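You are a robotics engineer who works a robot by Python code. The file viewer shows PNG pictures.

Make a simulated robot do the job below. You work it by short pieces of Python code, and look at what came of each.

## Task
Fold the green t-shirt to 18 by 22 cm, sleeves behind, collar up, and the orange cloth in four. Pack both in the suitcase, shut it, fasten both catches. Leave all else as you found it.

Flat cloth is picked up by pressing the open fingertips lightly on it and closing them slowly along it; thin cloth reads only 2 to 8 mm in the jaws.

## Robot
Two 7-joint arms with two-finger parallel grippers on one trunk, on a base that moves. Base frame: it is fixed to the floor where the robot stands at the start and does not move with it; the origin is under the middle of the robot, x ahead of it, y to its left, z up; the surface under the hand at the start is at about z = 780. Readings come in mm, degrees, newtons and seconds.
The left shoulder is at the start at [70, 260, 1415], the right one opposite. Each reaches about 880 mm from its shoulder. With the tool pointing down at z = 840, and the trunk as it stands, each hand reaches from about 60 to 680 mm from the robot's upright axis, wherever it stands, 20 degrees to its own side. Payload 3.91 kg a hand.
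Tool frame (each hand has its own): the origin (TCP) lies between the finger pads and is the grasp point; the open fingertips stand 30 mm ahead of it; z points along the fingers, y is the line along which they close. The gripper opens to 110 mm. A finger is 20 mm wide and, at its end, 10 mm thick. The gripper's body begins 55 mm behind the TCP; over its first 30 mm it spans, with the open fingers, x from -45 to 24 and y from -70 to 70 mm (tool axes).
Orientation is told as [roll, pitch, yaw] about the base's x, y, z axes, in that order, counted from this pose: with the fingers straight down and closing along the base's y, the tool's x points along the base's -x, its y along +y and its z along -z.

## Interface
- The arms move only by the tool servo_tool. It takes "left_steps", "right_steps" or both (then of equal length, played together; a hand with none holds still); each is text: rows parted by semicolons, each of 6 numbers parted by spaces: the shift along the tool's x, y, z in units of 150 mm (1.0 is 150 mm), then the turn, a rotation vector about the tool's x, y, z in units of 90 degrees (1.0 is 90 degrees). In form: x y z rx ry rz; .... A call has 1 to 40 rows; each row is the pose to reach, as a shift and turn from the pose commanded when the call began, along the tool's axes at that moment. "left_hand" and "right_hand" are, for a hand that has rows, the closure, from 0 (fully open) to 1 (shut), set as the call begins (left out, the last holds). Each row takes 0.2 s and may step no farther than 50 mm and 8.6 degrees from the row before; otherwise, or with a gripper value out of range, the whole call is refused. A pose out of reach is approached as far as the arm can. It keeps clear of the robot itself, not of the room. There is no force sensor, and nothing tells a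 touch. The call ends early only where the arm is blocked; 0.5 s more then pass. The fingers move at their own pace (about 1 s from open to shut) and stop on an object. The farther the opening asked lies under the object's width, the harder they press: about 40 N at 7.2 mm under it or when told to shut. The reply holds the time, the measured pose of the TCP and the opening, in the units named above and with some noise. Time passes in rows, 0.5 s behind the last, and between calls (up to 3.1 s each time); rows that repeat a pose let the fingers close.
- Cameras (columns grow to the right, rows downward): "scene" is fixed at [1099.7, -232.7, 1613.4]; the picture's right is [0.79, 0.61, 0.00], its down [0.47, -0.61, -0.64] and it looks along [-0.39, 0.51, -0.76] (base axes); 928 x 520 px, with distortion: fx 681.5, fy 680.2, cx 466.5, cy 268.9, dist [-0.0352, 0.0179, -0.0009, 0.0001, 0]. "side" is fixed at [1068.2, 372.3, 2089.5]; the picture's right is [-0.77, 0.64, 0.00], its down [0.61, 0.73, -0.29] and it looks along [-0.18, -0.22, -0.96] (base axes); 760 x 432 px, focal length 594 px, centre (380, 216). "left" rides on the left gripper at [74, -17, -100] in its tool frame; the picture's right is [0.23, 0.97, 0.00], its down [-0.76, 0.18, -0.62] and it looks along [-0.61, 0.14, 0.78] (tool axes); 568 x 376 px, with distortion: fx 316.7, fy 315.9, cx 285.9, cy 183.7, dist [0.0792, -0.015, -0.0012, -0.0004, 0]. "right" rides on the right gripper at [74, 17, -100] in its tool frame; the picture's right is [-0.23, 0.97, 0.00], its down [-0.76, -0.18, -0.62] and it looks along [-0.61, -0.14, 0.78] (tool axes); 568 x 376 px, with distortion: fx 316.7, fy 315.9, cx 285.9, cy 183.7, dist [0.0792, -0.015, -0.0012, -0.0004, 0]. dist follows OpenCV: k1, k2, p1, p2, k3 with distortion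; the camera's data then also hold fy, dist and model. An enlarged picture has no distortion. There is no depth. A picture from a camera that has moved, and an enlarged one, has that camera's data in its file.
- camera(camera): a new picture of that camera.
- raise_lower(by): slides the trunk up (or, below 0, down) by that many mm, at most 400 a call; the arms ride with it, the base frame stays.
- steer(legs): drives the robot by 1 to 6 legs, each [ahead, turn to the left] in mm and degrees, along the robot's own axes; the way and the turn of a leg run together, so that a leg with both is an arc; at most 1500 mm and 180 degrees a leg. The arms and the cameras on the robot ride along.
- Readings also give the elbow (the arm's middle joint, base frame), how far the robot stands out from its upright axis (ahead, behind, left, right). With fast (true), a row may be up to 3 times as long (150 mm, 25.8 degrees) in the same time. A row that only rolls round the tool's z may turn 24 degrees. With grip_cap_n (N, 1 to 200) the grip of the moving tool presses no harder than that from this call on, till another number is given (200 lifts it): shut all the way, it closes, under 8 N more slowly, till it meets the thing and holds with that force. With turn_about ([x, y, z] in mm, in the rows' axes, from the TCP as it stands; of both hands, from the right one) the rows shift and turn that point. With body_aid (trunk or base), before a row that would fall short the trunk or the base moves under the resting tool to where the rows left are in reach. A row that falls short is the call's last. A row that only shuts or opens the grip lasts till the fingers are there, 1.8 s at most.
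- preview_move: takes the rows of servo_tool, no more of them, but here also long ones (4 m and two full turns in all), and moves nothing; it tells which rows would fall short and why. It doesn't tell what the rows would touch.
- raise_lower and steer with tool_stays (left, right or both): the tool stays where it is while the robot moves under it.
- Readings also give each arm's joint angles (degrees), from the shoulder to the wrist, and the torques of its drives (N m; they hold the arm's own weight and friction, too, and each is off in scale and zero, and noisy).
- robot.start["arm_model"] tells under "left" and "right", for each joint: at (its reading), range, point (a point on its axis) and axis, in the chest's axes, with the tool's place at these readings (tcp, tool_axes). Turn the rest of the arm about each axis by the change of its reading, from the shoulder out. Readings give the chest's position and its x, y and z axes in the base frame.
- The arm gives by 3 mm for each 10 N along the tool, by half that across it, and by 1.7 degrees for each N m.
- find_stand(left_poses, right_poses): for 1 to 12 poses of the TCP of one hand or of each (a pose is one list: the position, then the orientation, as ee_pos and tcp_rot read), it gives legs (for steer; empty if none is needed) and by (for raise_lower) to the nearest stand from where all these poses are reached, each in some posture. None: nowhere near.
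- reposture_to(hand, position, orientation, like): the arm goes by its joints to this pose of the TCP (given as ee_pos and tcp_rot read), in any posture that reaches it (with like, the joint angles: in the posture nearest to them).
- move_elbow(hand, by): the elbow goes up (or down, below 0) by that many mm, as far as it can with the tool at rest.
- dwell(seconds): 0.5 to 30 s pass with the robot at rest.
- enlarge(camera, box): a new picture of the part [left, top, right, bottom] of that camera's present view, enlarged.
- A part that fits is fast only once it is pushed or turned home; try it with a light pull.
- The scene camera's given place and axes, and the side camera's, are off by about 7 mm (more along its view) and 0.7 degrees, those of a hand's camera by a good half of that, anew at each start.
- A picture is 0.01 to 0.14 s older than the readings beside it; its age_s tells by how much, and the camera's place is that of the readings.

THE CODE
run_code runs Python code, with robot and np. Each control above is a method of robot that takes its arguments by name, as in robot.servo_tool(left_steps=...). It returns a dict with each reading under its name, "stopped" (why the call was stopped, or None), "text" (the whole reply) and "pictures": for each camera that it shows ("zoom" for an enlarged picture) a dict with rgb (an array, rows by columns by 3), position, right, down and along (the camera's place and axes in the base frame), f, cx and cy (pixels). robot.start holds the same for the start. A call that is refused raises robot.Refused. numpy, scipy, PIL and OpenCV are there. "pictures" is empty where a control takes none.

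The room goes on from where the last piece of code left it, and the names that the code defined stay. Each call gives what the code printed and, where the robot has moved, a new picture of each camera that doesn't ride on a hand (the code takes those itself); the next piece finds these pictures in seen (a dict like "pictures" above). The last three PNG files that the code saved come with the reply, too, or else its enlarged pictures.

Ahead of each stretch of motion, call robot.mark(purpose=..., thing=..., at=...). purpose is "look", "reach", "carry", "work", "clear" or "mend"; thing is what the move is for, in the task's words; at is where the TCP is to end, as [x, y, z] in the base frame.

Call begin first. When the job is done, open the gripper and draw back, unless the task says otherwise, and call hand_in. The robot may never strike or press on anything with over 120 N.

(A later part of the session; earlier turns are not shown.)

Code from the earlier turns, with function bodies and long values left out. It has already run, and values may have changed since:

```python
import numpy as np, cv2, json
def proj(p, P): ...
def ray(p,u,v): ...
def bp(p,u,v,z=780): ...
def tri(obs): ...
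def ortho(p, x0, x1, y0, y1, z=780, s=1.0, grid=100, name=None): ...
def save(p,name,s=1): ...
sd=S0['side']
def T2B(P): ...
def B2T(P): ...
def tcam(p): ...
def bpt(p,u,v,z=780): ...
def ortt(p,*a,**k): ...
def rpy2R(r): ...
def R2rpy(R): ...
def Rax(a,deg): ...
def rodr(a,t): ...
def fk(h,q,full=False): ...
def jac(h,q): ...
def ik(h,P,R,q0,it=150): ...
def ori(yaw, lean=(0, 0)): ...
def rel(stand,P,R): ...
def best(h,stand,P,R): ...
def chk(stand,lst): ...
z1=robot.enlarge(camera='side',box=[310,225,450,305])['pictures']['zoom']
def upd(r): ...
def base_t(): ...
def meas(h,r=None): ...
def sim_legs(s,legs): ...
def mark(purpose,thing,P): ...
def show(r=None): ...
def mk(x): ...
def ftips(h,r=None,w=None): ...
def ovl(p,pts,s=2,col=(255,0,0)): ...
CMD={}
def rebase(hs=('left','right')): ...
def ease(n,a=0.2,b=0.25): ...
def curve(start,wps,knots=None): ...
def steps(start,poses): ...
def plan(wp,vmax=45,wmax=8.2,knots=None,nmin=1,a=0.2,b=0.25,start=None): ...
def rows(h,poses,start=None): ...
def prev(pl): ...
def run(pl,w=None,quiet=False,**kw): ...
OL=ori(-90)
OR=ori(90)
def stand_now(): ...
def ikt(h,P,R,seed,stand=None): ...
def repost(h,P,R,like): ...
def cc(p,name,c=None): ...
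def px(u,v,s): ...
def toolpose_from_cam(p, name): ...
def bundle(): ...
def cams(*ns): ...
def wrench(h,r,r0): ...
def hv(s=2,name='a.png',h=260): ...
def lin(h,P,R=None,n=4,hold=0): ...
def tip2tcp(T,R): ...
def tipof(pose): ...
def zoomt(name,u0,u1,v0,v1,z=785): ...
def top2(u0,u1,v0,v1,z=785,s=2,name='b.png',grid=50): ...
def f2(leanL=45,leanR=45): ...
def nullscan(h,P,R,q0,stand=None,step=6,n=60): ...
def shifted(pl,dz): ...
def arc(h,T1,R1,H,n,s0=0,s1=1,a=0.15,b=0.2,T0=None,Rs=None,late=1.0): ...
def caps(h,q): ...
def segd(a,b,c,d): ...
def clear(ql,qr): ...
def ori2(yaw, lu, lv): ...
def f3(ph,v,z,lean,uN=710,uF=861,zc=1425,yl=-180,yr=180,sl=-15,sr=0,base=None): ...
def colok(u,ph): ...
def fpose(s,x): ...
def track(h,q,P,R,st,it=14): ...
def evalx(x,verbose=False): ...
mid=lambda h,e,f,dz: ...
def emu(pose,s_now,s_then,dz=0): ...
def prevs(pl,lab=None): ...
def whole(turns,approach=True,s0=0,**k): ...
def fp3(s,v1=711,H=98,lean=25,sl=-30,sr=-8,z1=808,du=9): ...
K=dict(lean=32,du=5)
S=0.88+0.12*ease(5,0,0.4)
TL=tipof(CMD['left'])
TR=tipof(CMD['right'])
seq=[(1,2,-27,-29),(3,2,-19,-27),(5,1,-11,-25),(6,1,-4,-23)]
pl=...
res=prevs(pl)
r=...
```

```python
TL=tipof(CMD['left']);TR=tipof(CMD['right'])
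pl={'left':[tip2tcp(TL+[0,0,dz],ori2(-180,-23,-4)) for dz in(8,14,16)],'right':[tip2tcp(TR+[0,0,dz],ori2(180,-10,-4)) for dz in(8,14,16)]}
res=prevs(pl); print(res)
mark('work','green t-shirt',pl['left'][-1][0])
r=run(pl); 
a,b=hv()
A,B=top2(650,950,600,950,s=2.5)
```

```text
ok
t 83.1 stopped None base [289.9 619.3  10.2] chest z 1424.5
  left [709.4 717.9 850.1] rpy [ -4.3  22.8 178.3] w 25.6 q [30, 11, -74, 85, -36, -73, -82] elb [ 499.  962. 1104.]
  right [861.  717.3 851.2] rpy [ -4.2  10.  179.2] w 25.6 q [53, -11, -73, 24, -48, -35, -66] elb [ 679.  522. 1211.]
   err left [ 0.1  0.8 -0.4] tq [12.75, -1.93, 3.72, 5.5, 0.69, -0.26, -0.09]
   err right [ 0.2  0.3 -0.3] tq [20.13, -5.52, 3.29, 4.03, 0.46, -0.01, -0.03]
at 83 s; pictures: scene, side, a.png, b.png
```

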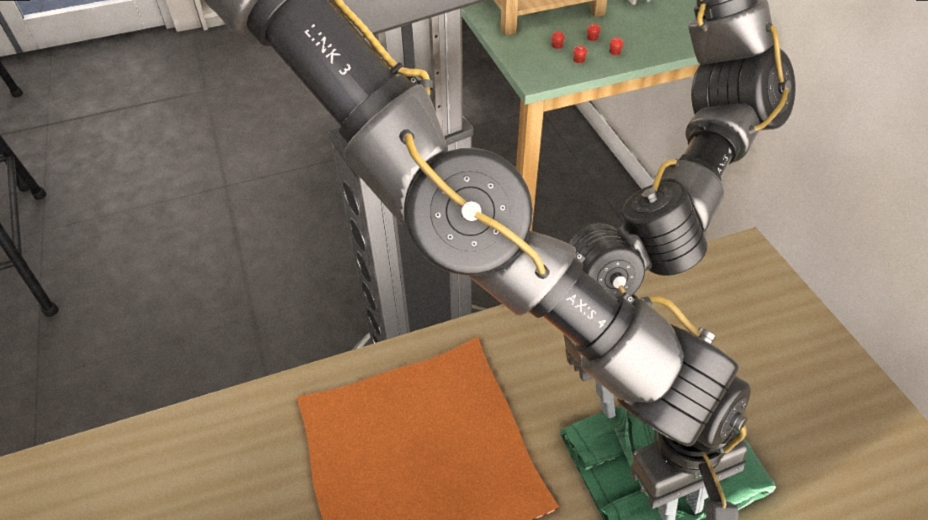

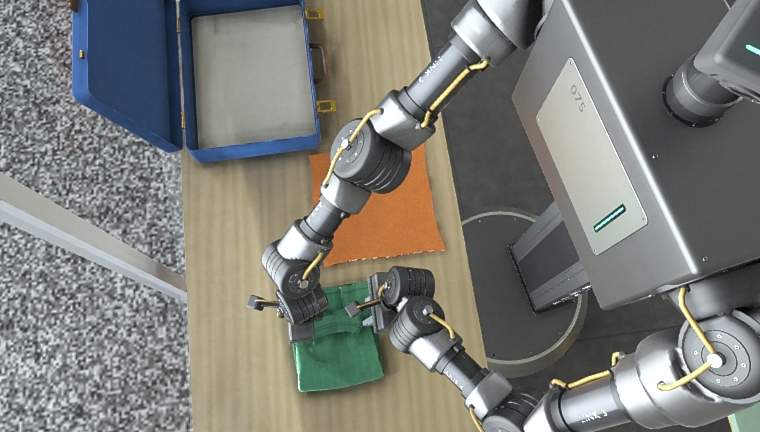

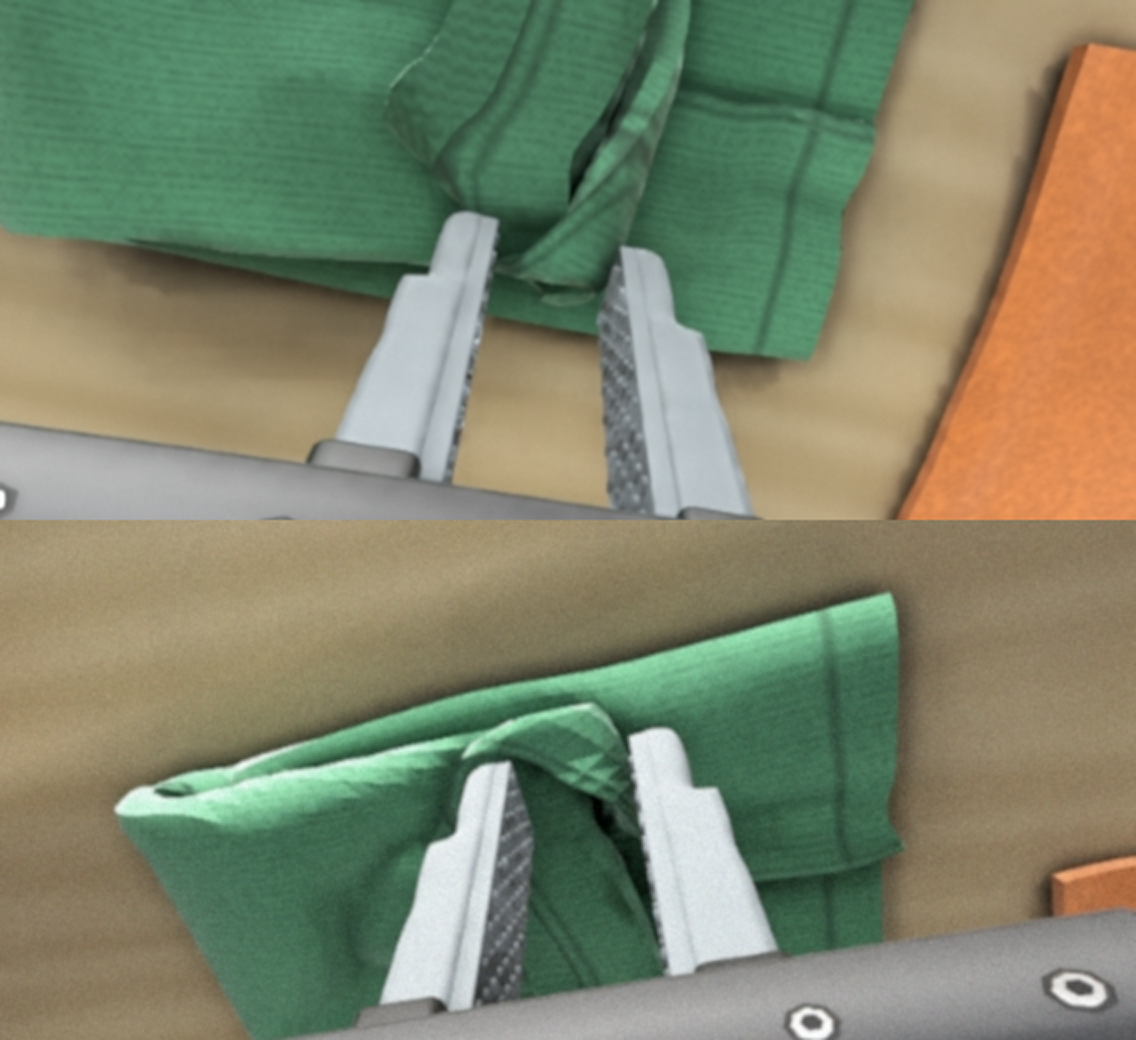

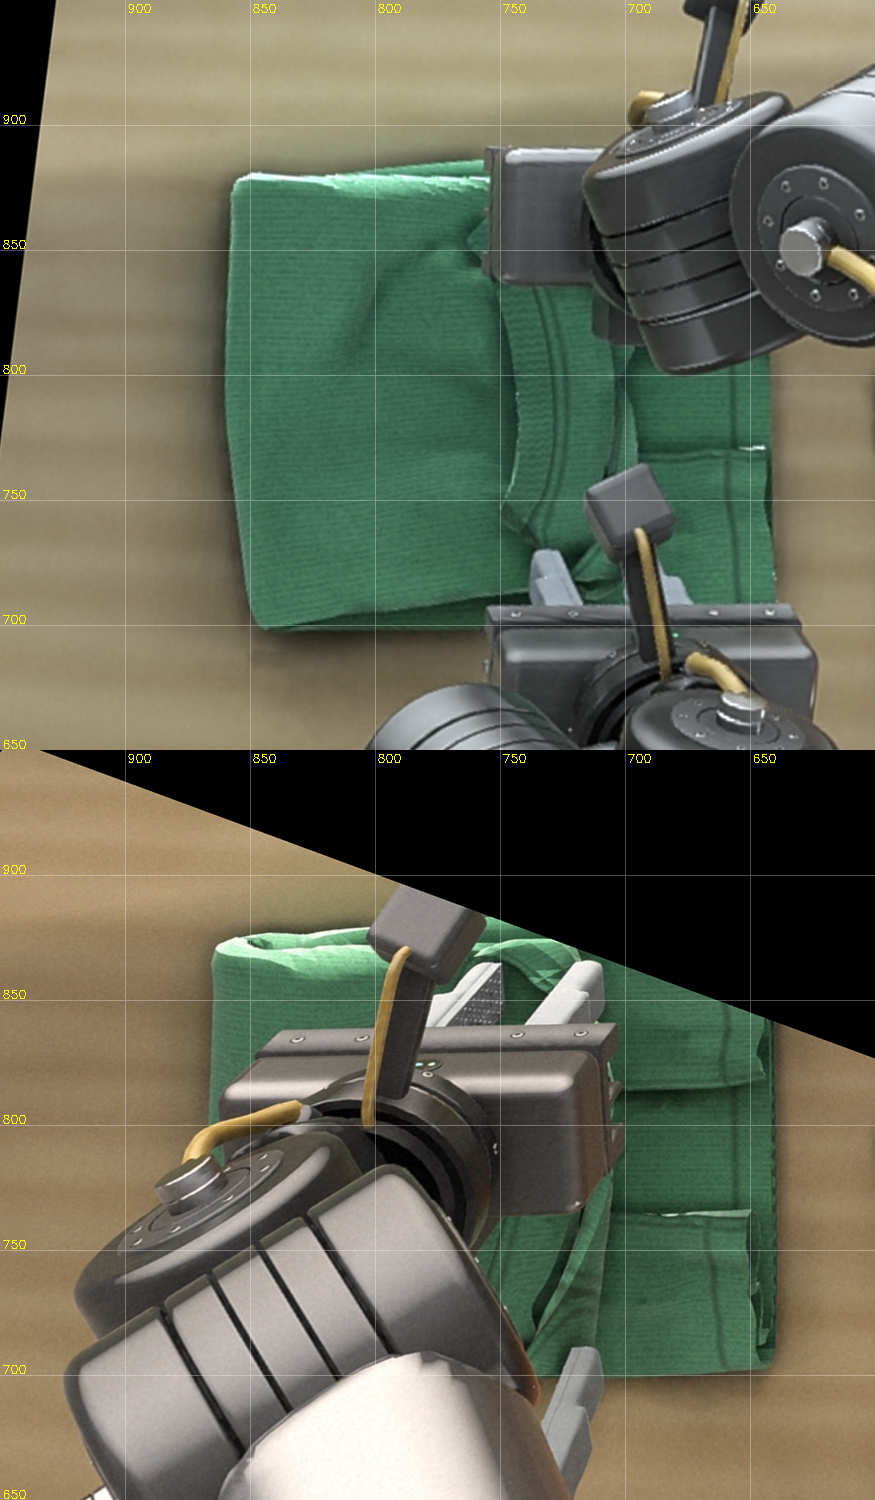

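```python
BL=ori2(-180,-26,3); BR=ori2(180,-12,3)
pl=plan({'left':[tip2tcp((745,712,824),BL)],'right':[tip2tcp((853,719,822),BR)]},nmin=4)
pl2={'left':[tip2tcp((745,712,z),BL) for z in(814,807,804)],'right':[tip2tcp((853,719,z),BR) for z in(812,805,802)]}
sw={'left':[tip2tcp((745,712-d,804),BL) for d in(30,60,90,115)],'right':[tip2tcp((853,719-d,802),BR) for d in(30,60,90,120)]}
res=prevs({h:pl[h]+pl2[h]+sw[h] for h in pl}); print(res)
if res=='ok':
    mark('work','green t-shirt',pl2['left'][-1][0])
    r=run({h:pl[h]+pl2[h] for h in pl},w=104); a,b=hv()
    A,B=top2(650,950,600,950,s=2.5)
```

```text
ok
t 85.1 stopped None base [289.9 619.3  10.2] chest z 1424.0
  left [731.6 713.4 831.1] rpy [   3.2   26.1 -178.5] w 104.4 q [34, 13, -82, 81, -23, -60, -84] elb [ 513.  973. 1115.]
  right [846.8 720.6 831.2] rpy [   2.8   11.8 -179.4] w 104.0 q [50, -18, -67, 12, -38, -42, -80] elb [ 651.  564. 1211.]
   err left [-0.2 -0.   0.2] tq [13.88, -1.4, 4.05, 5.08, 0.68, -0.02, -0.05]
   err right [ 0.   0.1 -0.1] tq [19.26, -6.53, 0.81, 4.74, 0.4, -0.14, -0.05]
at 86 s; pictures: scene, side, a.png, b.png
```

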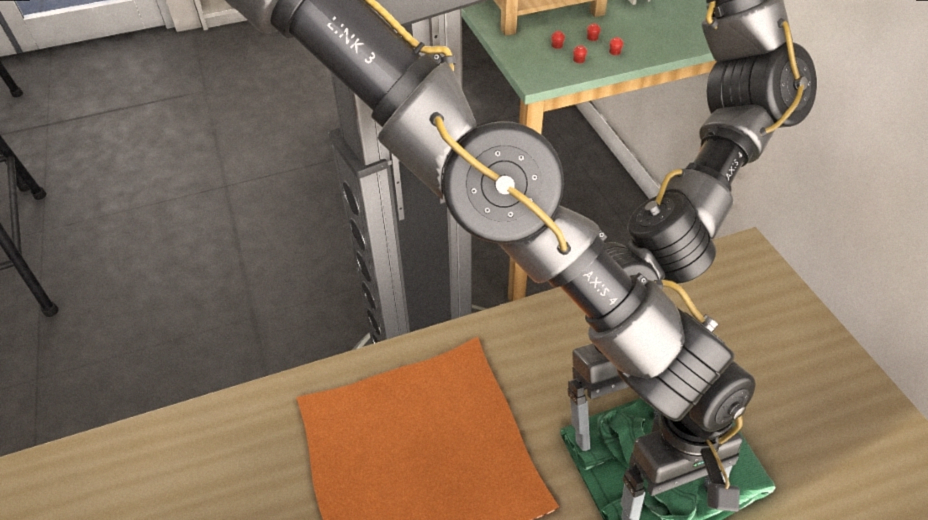

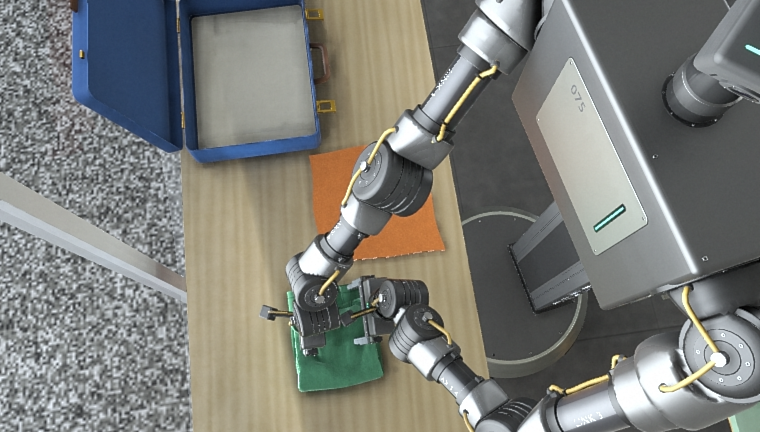

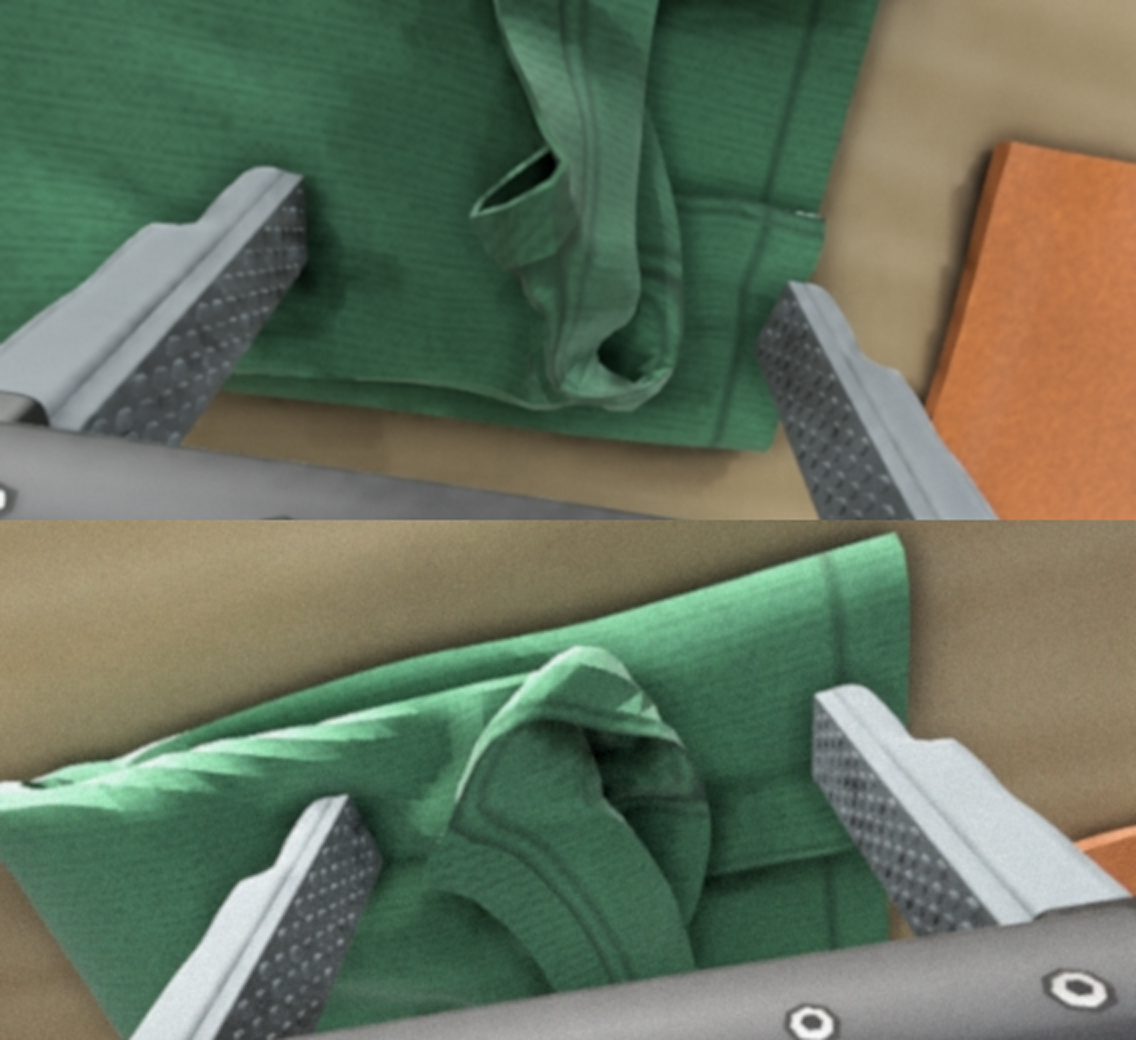

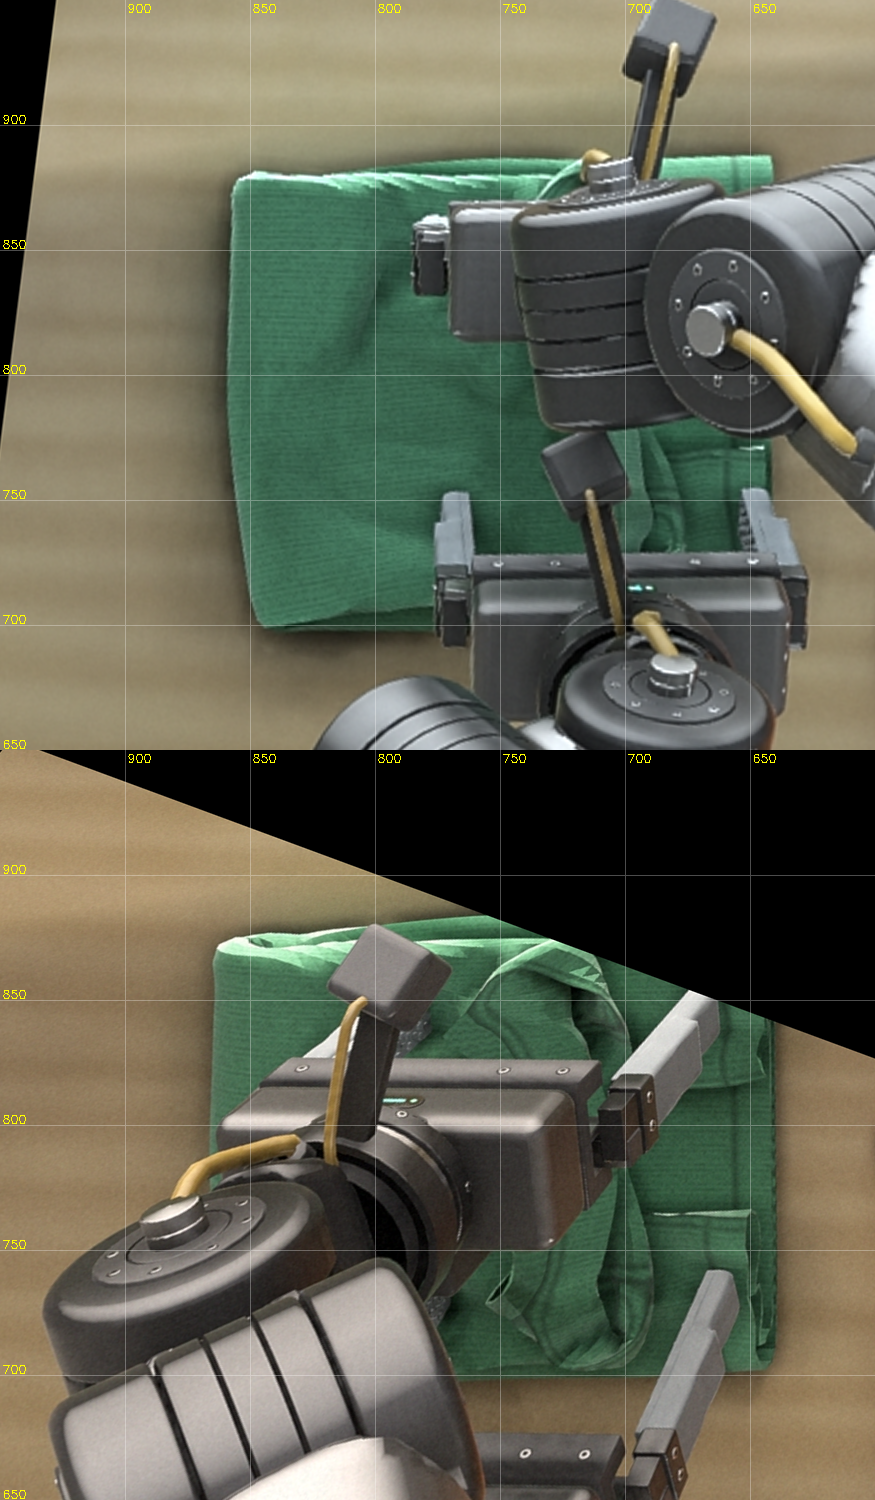

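```python
prof=[(12,0),(26,1),(42,5),(58,10),(74,12),(88,12),(98,12)]
sw={'left':[tip2tcp((745,712-d,804+dz),BL) for d,dz in prof],'right':[tip2tcp((853,719-d*1.04,802+dz),BR) for d,dz in prof]}
print(prevs(sw))
mark('work','green t-shirt',sw['left'][-1][0])
r=run(sw); a,b=hv()
A,B=top2(650,950,600,950,s=2.5)
```

```text
ok
t 87.5 stopped None base [289.9 619.3  10.2] chest z 1424.2
  left [731.3 615.4 843.1] rpy [   3.1   26.1 -178.5] w 104.4 q [34, 0, -84, 72, -22, -65, -83] elb [ 530.  889. 1113.]
  right [846.4 618.8 843. ] rpy [   3.    12.  -179.4] w 104.0 q [46, 5, -68, 51, -57, -52, -60] elb [ 680.  416. 1168.]
   err left [-0.6  0.   0.2] tq [12.88, -4.92, 4.07, 6.45, 0.57, -0.04, -0.12]
   err right [-0.4  0.2 -0.3] tq [19.77, -3.0, 4.18, 4.99, 0.14, -0.2, -0.14]
at 87 s; pictures: scene, side, a.png, b.png
```

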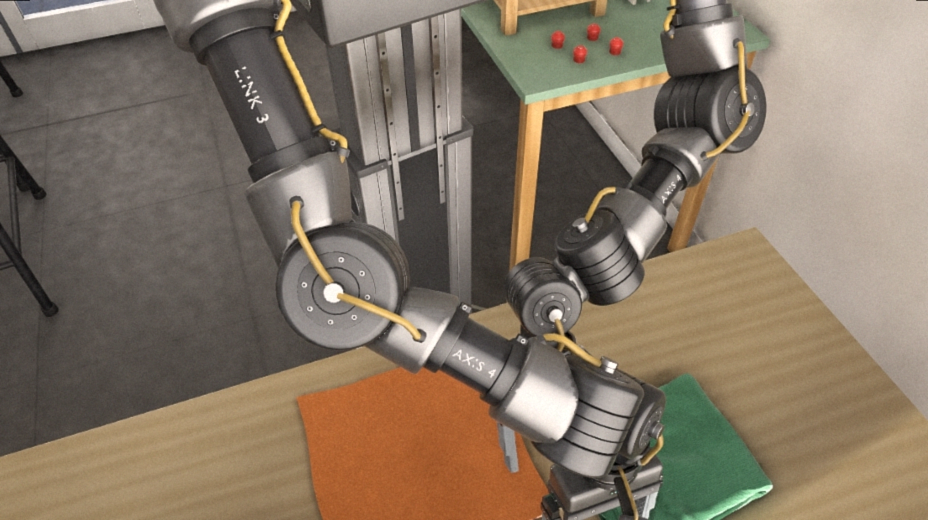

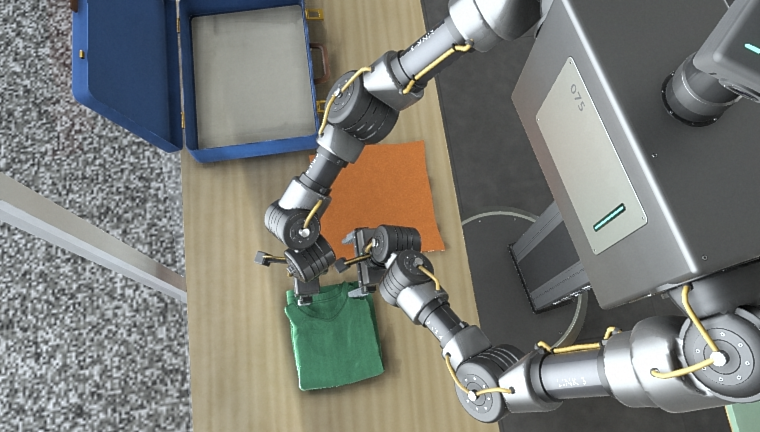

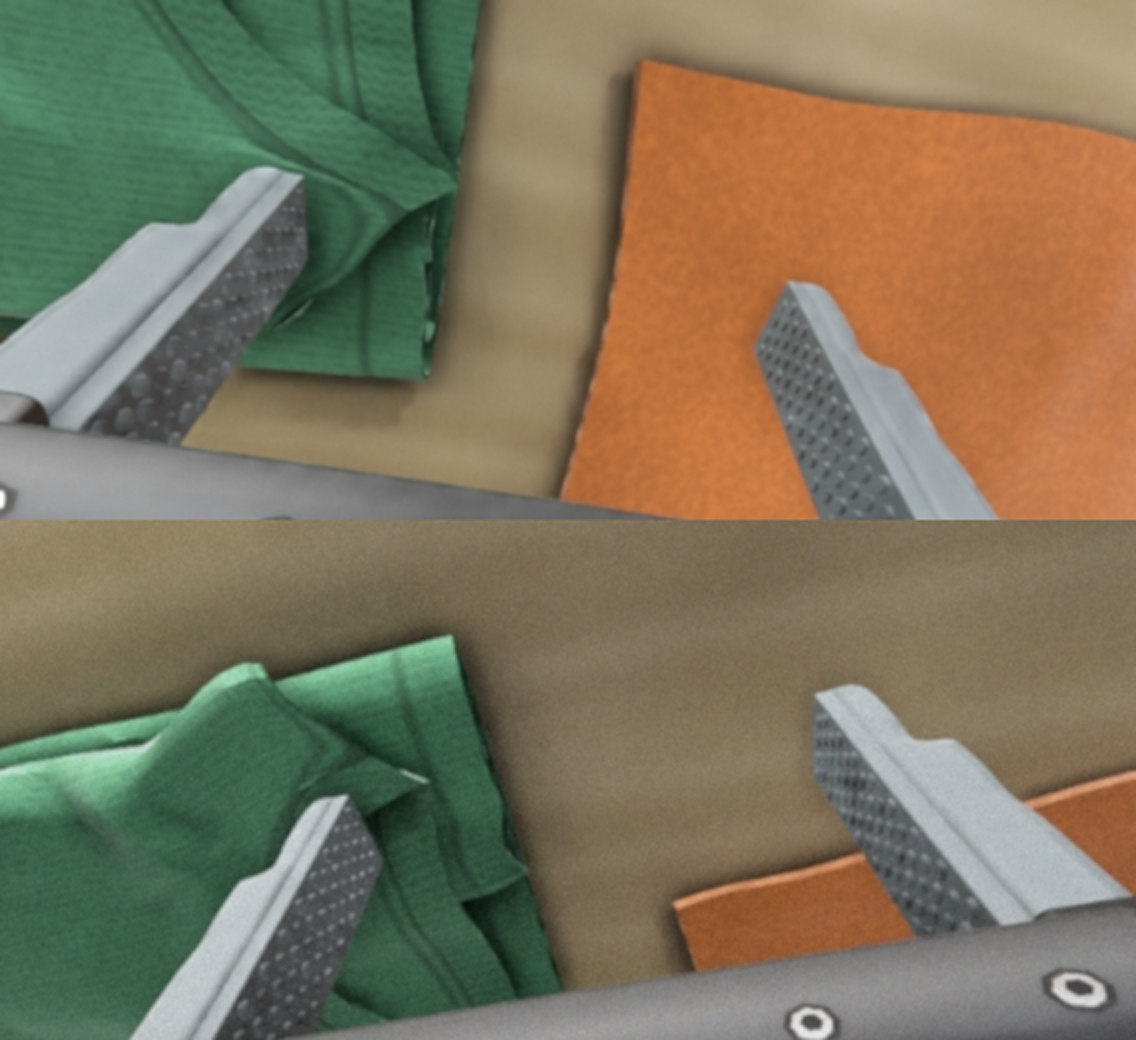

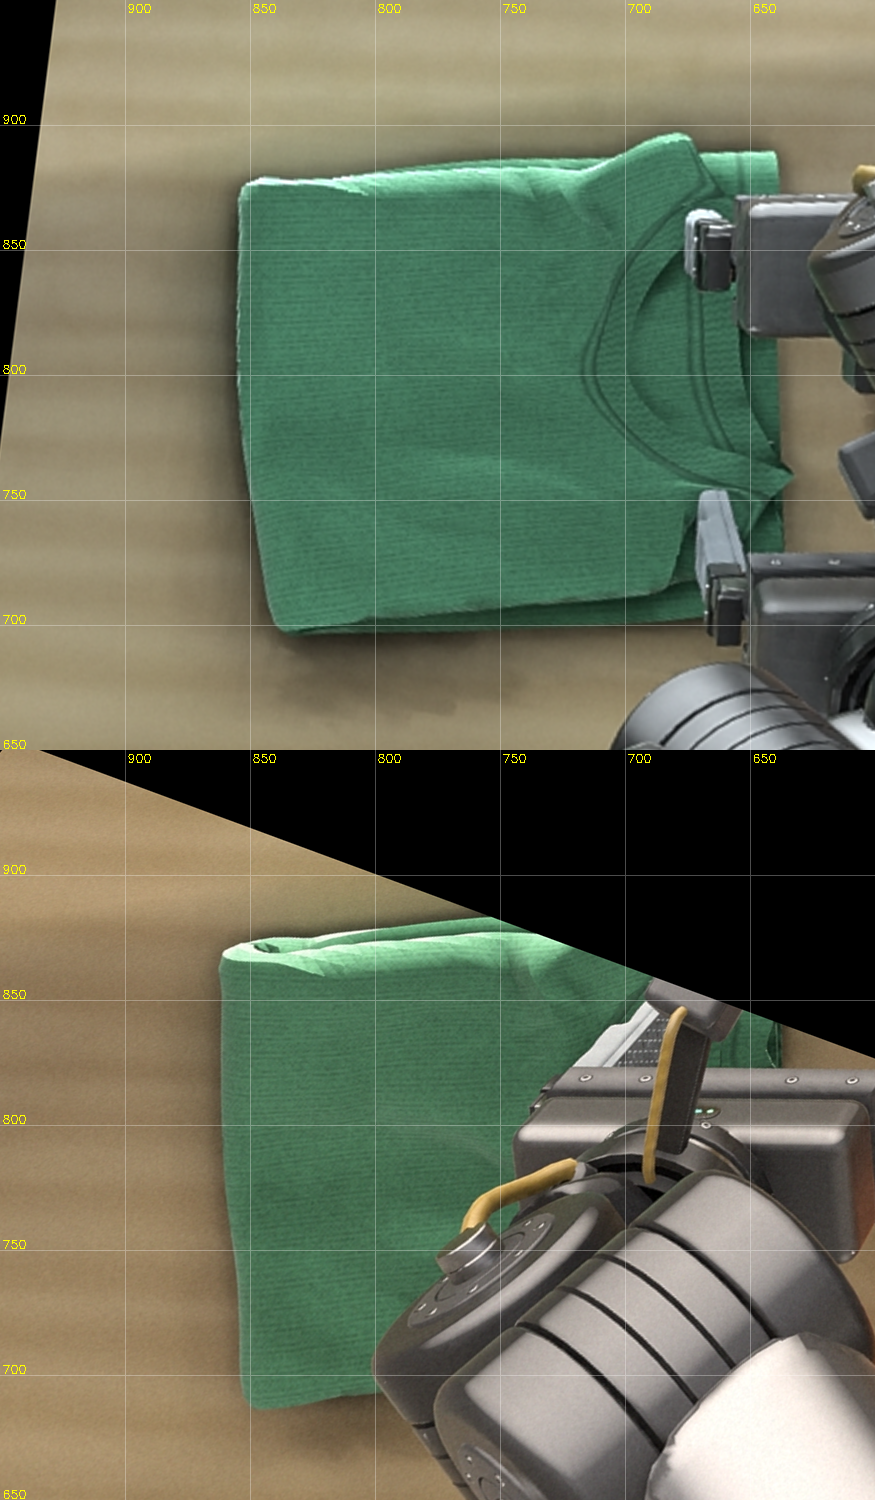

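```python
sdc=cc(sd,'side'); z1c=cc(z1 if False else robot.enlarge(camera='side',box=[60,0,360,180])['pictures']['zoom'],'side')
save(ortt(sdc,480,860,260,640,z=783,s=2.5,grid=20),'a.png')
print('L cam corner',bpt(a,*px(640,60,2),783),'R cam',bpt(b,*px(675,382,2),783),bpt(b,*px(675,382,2),785))
s1=base_t(); sA=sim_legs(s1,[[0,-30]])
def foldA(lean=40,w=34):
    o={}
    for h,v,yaw in(('left',574,-90),('right',343,90)):
        l=[tip2tcp((778,v,830),ori(yaw)),tip2tcp((778,v,782),ori(yaw))]
        l+=arc(h,(572,v,799),ori(yaw,(-lean,0)),75,8,T0=(778,v,782),Rs=ori(yaw))
        l+=[tip2tcp((572-d,v,799+dz),ori(yaw,(-lean*f,0))) for d,dz,f in((25,5,.9),(55,25,.7))]
        o[h]=l
    return o
for turn,dz in((-30,0),(-34,0),(-30,-30)):
  for lean in(45,35):
    sA=sim_legs(s1,[[0,turn]]); f=foldA(lean)
    pl={h:[emu(p,s1,sA,dz) for p in f[h]] for h in f}
    ap=plan({h:[mid(h,pl[h][0],0.3,25),pl[h][0]] for h in pl})
    print(turn,dz,lean,len(ap['left']),prevs({h:ap[h]+pl[h] for h in pl}))
```

```text
L cam corner [801.70050309 599.17454913 783.        ] R cam [800.24481562 598.4652702  783.        ] [801.34625851 598.60278165 785.        ]
-30 0 45 18 ok
-30 0 35 18 ok
-34 0 45 19 ok
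-34 0 35 19 ok
-30 -30 45 18 ok
-30 -30 35 18 ok
at 87 s; pictures: scene, side, a.png
```

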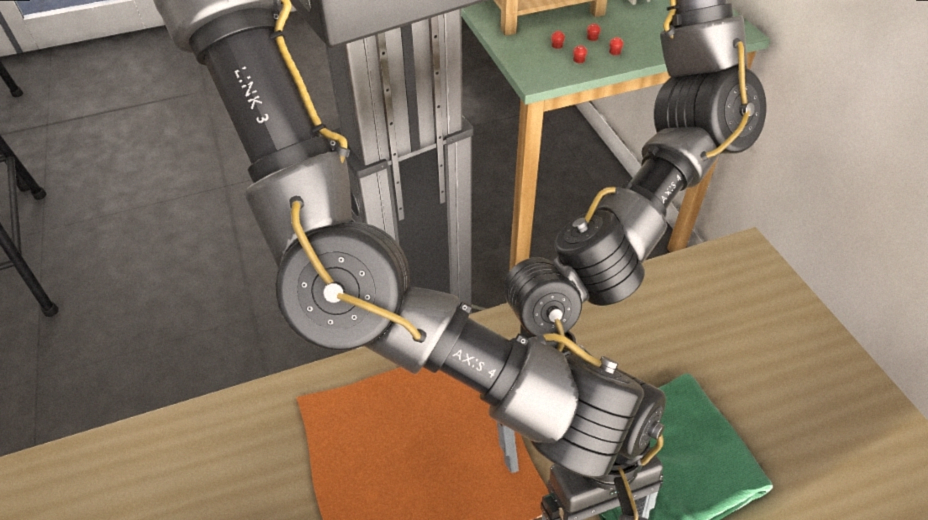

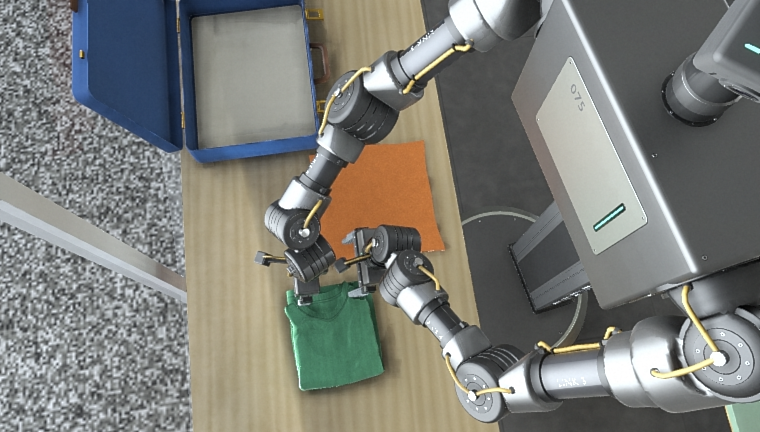

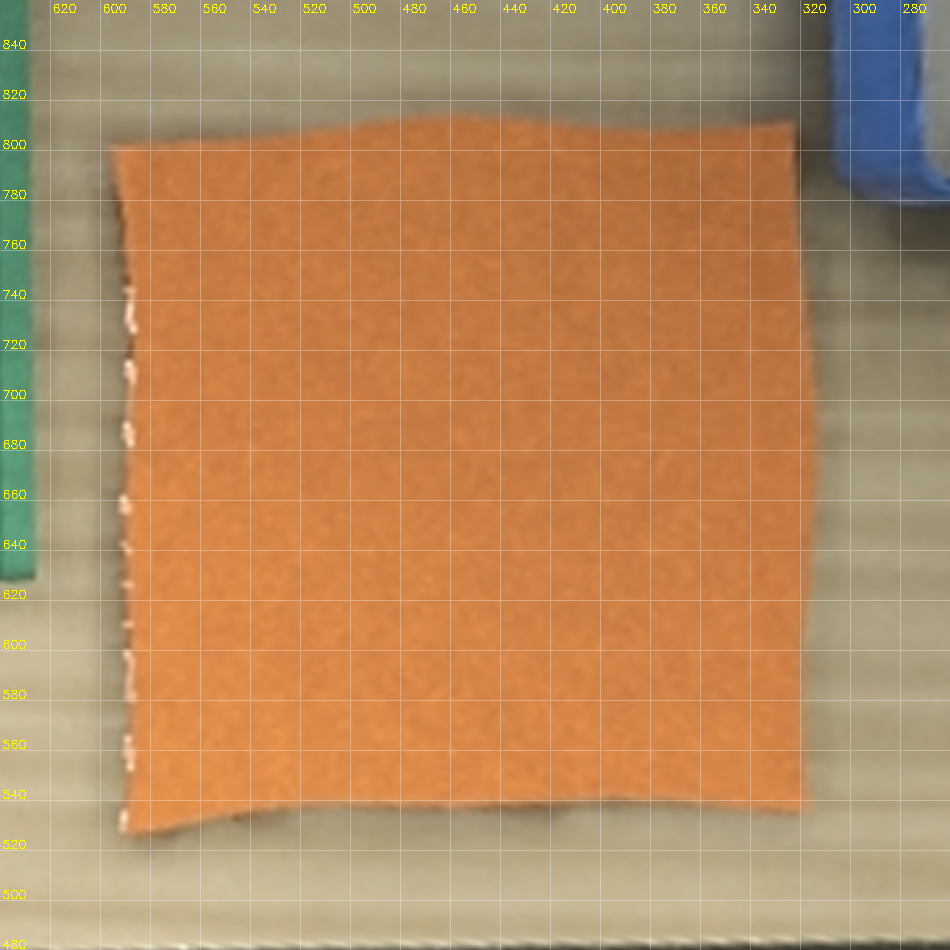

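```python
s1=base_t(); sA=sim_legs(s1,[[0,-30]])
hov={'left':tip2tcp((781,578,845),OL),'right':tip2tcp((790,346,845),OR)}
tg={h:emu(hov[h],s1,sA) for h in hov}
pl=plan({h:[(CMD[h][0]+[0,0,22],mid(h,tg[h],0.08,0)[1]),mid(h,tg[h],0.5,18),tg[h]] for h in tg},knots=[0,0.14,0.55,1])
res=prevs(pl); print(res,len(pl['left']))
if res=='ok':
    mark('reach','orange cloth',hov['left'][0])
    r=run(pl,w=36)
    r=upd(robot.steer(legs=[[0,-30]])); rebase(); show()
    a,b=hv()
    save(np.hstack([ortt(a,700,860,500,660,z=783,s=3,grid=20),ortt(b,700,860,280,440,z=783,s=3,grid=20)]),'b.png')
    A=zoomt('side',650,950,600,900); save(ortt(A,650,950,600,900,z=795,s=3,grid=20),'c.png')
```

```text
ok 20
t 91.9 stopped None base [289.9 619.3  10.2] chest z 1424.2
  left [736.  829.3 875.1] rpy [  0.3   0.  -60.1] w 36.4 q [12, -4, -16, 83, -3, -96, -50] elb [ 426.  869. 1063.]
  right [859.7 633.  875.2] rpy [  0.1   0.1 119.8] w 36.0 q [46, -2, -40, 36, -64, -60, -18] elb [ 683.  454. 1181.]
   err left [0.1 0.2 0.1] tq [10.24, -1.71, -0.68, 7.66, 0.03, -0.18, 0.02]
   err right [0.  0.4 0.2] tq [21.18, -2.89, 2.61, 6.7, -0.01, -0.11, -0.05]
t 94.0 stopped None base [287.9 613.7 -20. ] chest z 1424.2
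  left [783.  578.5 874.4] rpy [  0.3   0.  -90.1] w 36.4 q [12, -4, -16, 83, -3, -96, -50] elb [ 535.  767. 1062.]
  right [792.6 346.7 874.7] rpy [ 0.1  0.1 89.9] w 36.0 q [46, -2, -40, 36, -64, -60, -18] elb [ 551.  279. 1181.]
at 94 s; pictures: scene, side, a.png, b.png, c.png
```

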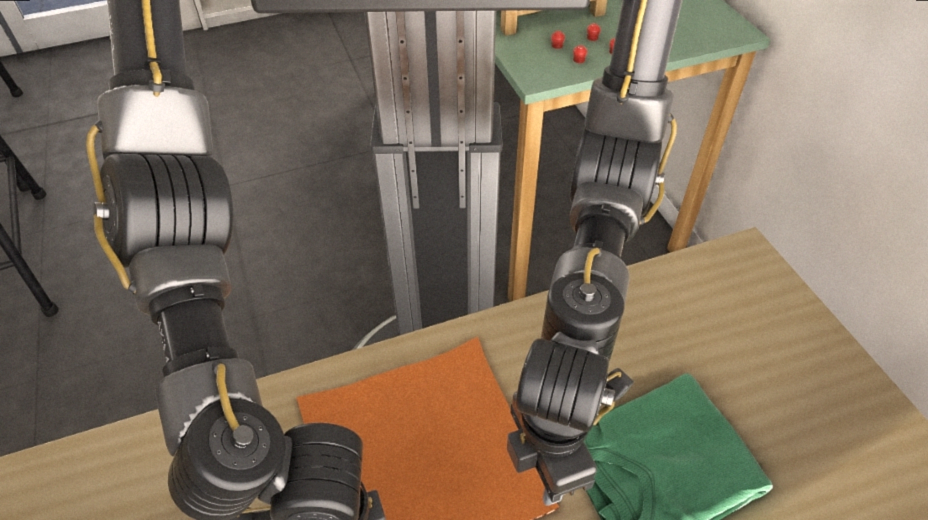

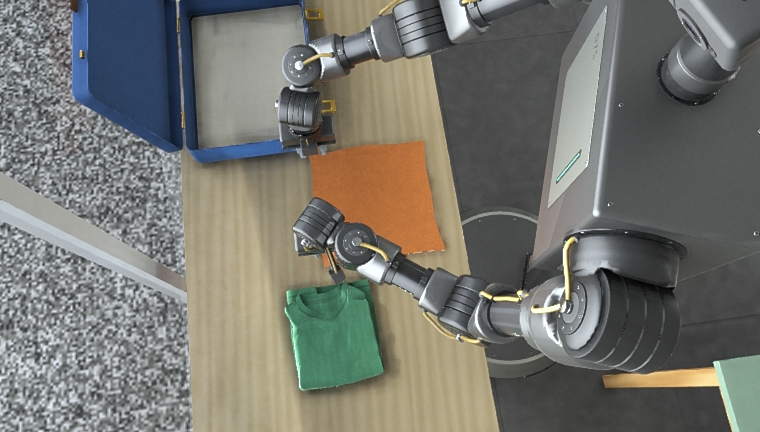

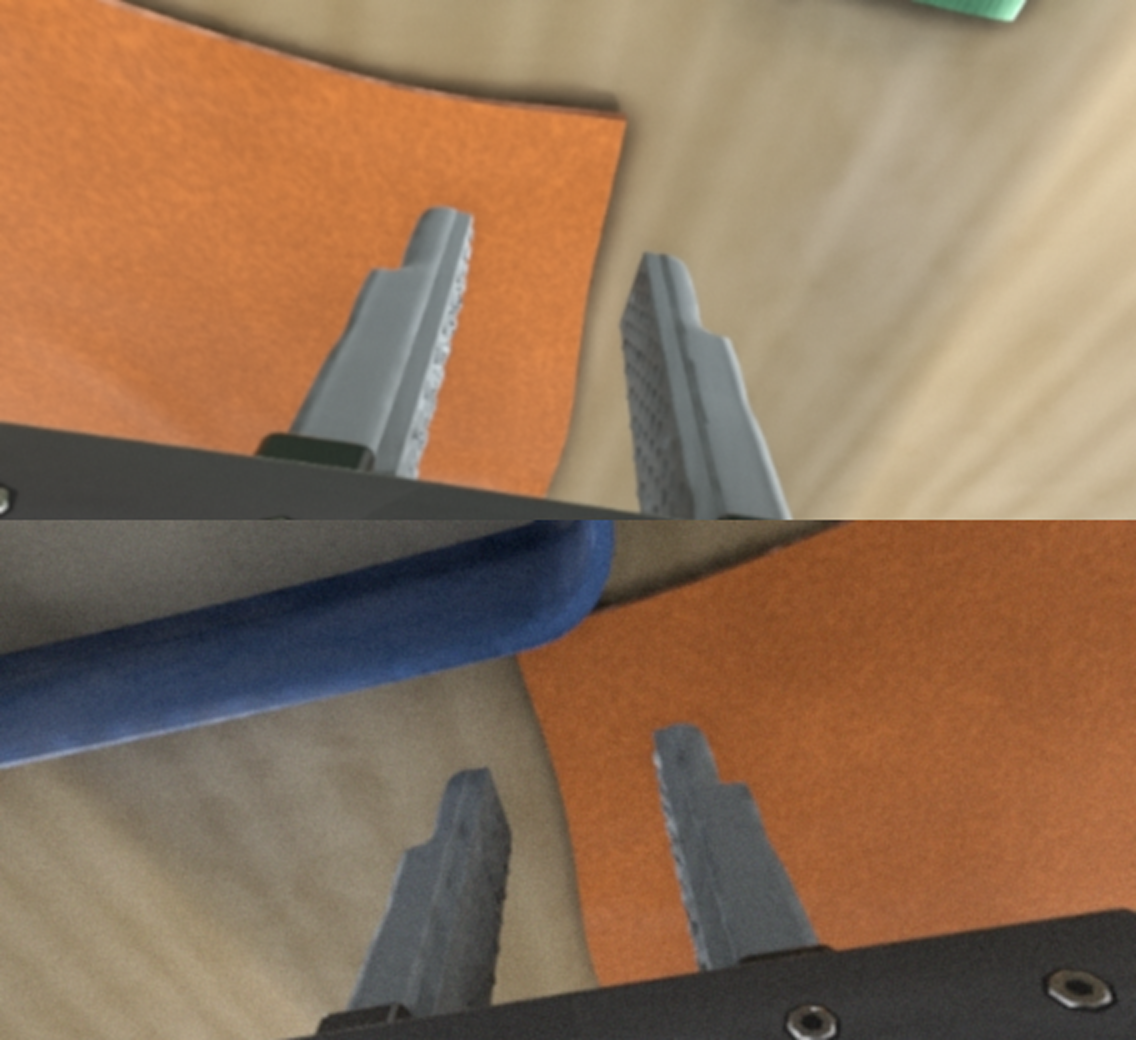

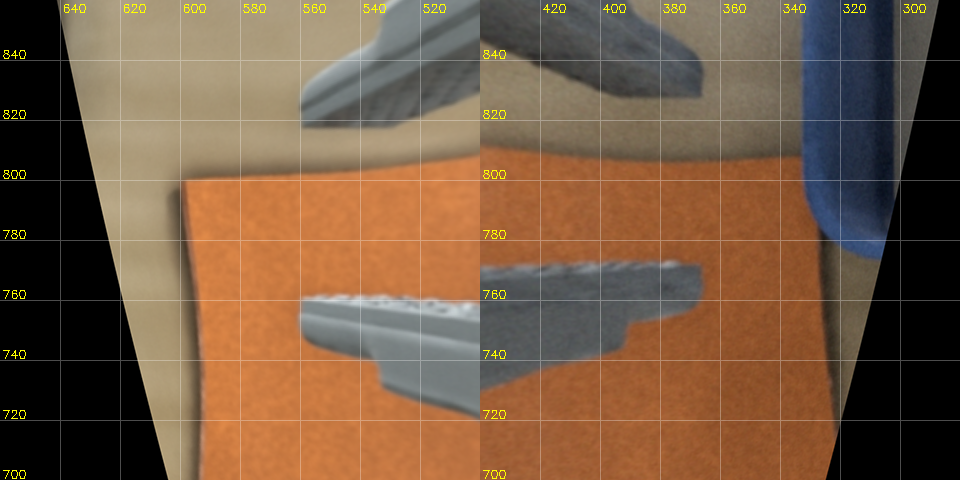

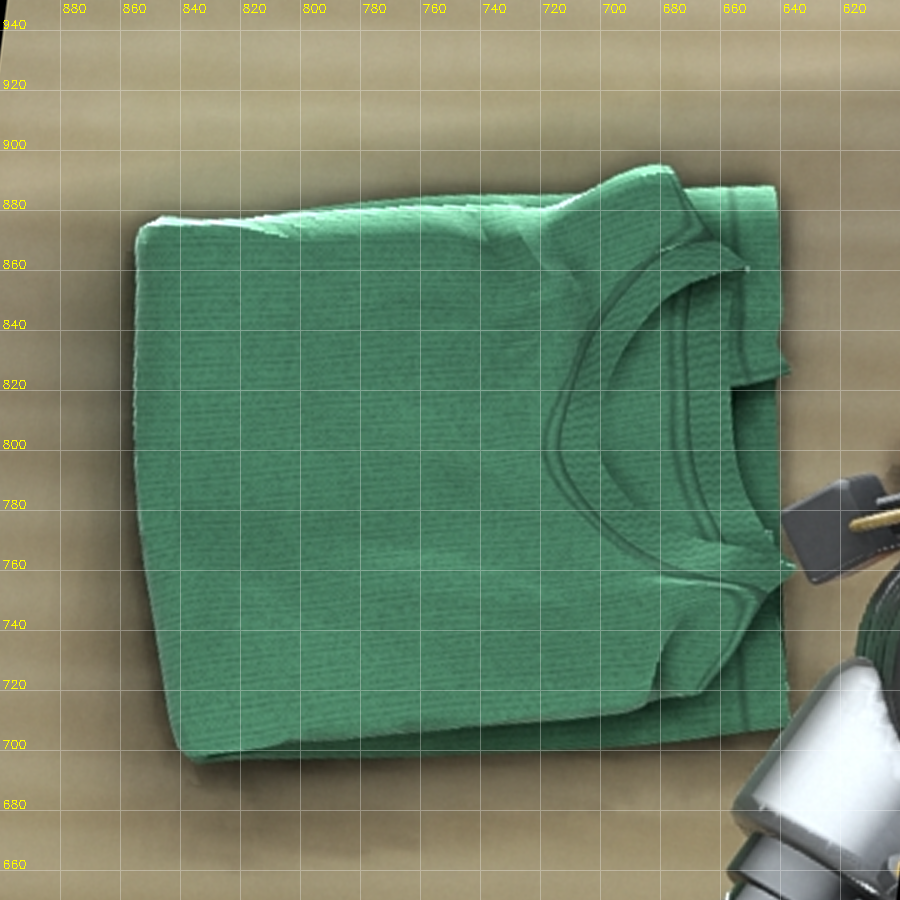

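```python
mark('reach','orange cloth',(778,579,811))
r=run(plan({'left':[((778,579,830),OL),((778,579,811),OL)],'right':[((784,346,830),OR),((784,346,811),OR)]},vmax=22,a=0,b=0.5))
mark('work','orange cloth',(778,579,811))
r=run({h:[CMD[h]]*3 for h in CMD},w=0,grip_cap_n=7.5)
a,b=hv()
A,B=top2(480,860,260,640,z=783,s=1.8,grid=20)
```

```text
t 95.3 stopped None base [287.9 613.7 -19.9] chest z 1424.4
  left [778.1 579.4 813.2] rpy [  0.2   0.  -90. ] w 36.3 q [13, -4, -17, 71, -3, -84, -50] elb [ 537.  767. 1063.]
  right [784.1 346.7 813.4] rpy [ 0.1  0.1 90.1] w 36.0 q [46, -6, -44, 21, -46, -50, -35] elb [ 555.  304. 1180.]
   err left [0.1 0.4 2.2] tq [8.98, -1.1, -1.11, 5.07, -0.08, -0.41, -0.22]
   err right [0.1 0.7 2.4] tq [18.34, -1.48, 0.99, 4.76, 0.26, -0.24, 0.02]
t 98.5 stopped None base [287.9 613.7 -19.9] chest z 1424.3
  left [778.1 578.9 813.2] rpy [ -0.   -0.1 -89.8] w 4.6 q [13, -4, -17, 71, -3, -84, -50] elb [ 538.  766. 1063.]
  right [784.5 346.5 813.4] rpy [-0.1  0.3 90.2] w 4.6 q [46, -6, -45, 21, -46, -50, -34] elb [ 555.  304. 1179.]
   err left [ 0.1 -0.1  2.2] tq [9.36, -0.7, -0.78, 5.61, 0.11, -0.33, -0.03]
   err right [0.5 0.5 2.4] tq [18.61, -3.3, 0.94, 4.19, 0.41, 0.06, -0.13]
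at 99 s; pictures: scene, side, a.png, b.png
```

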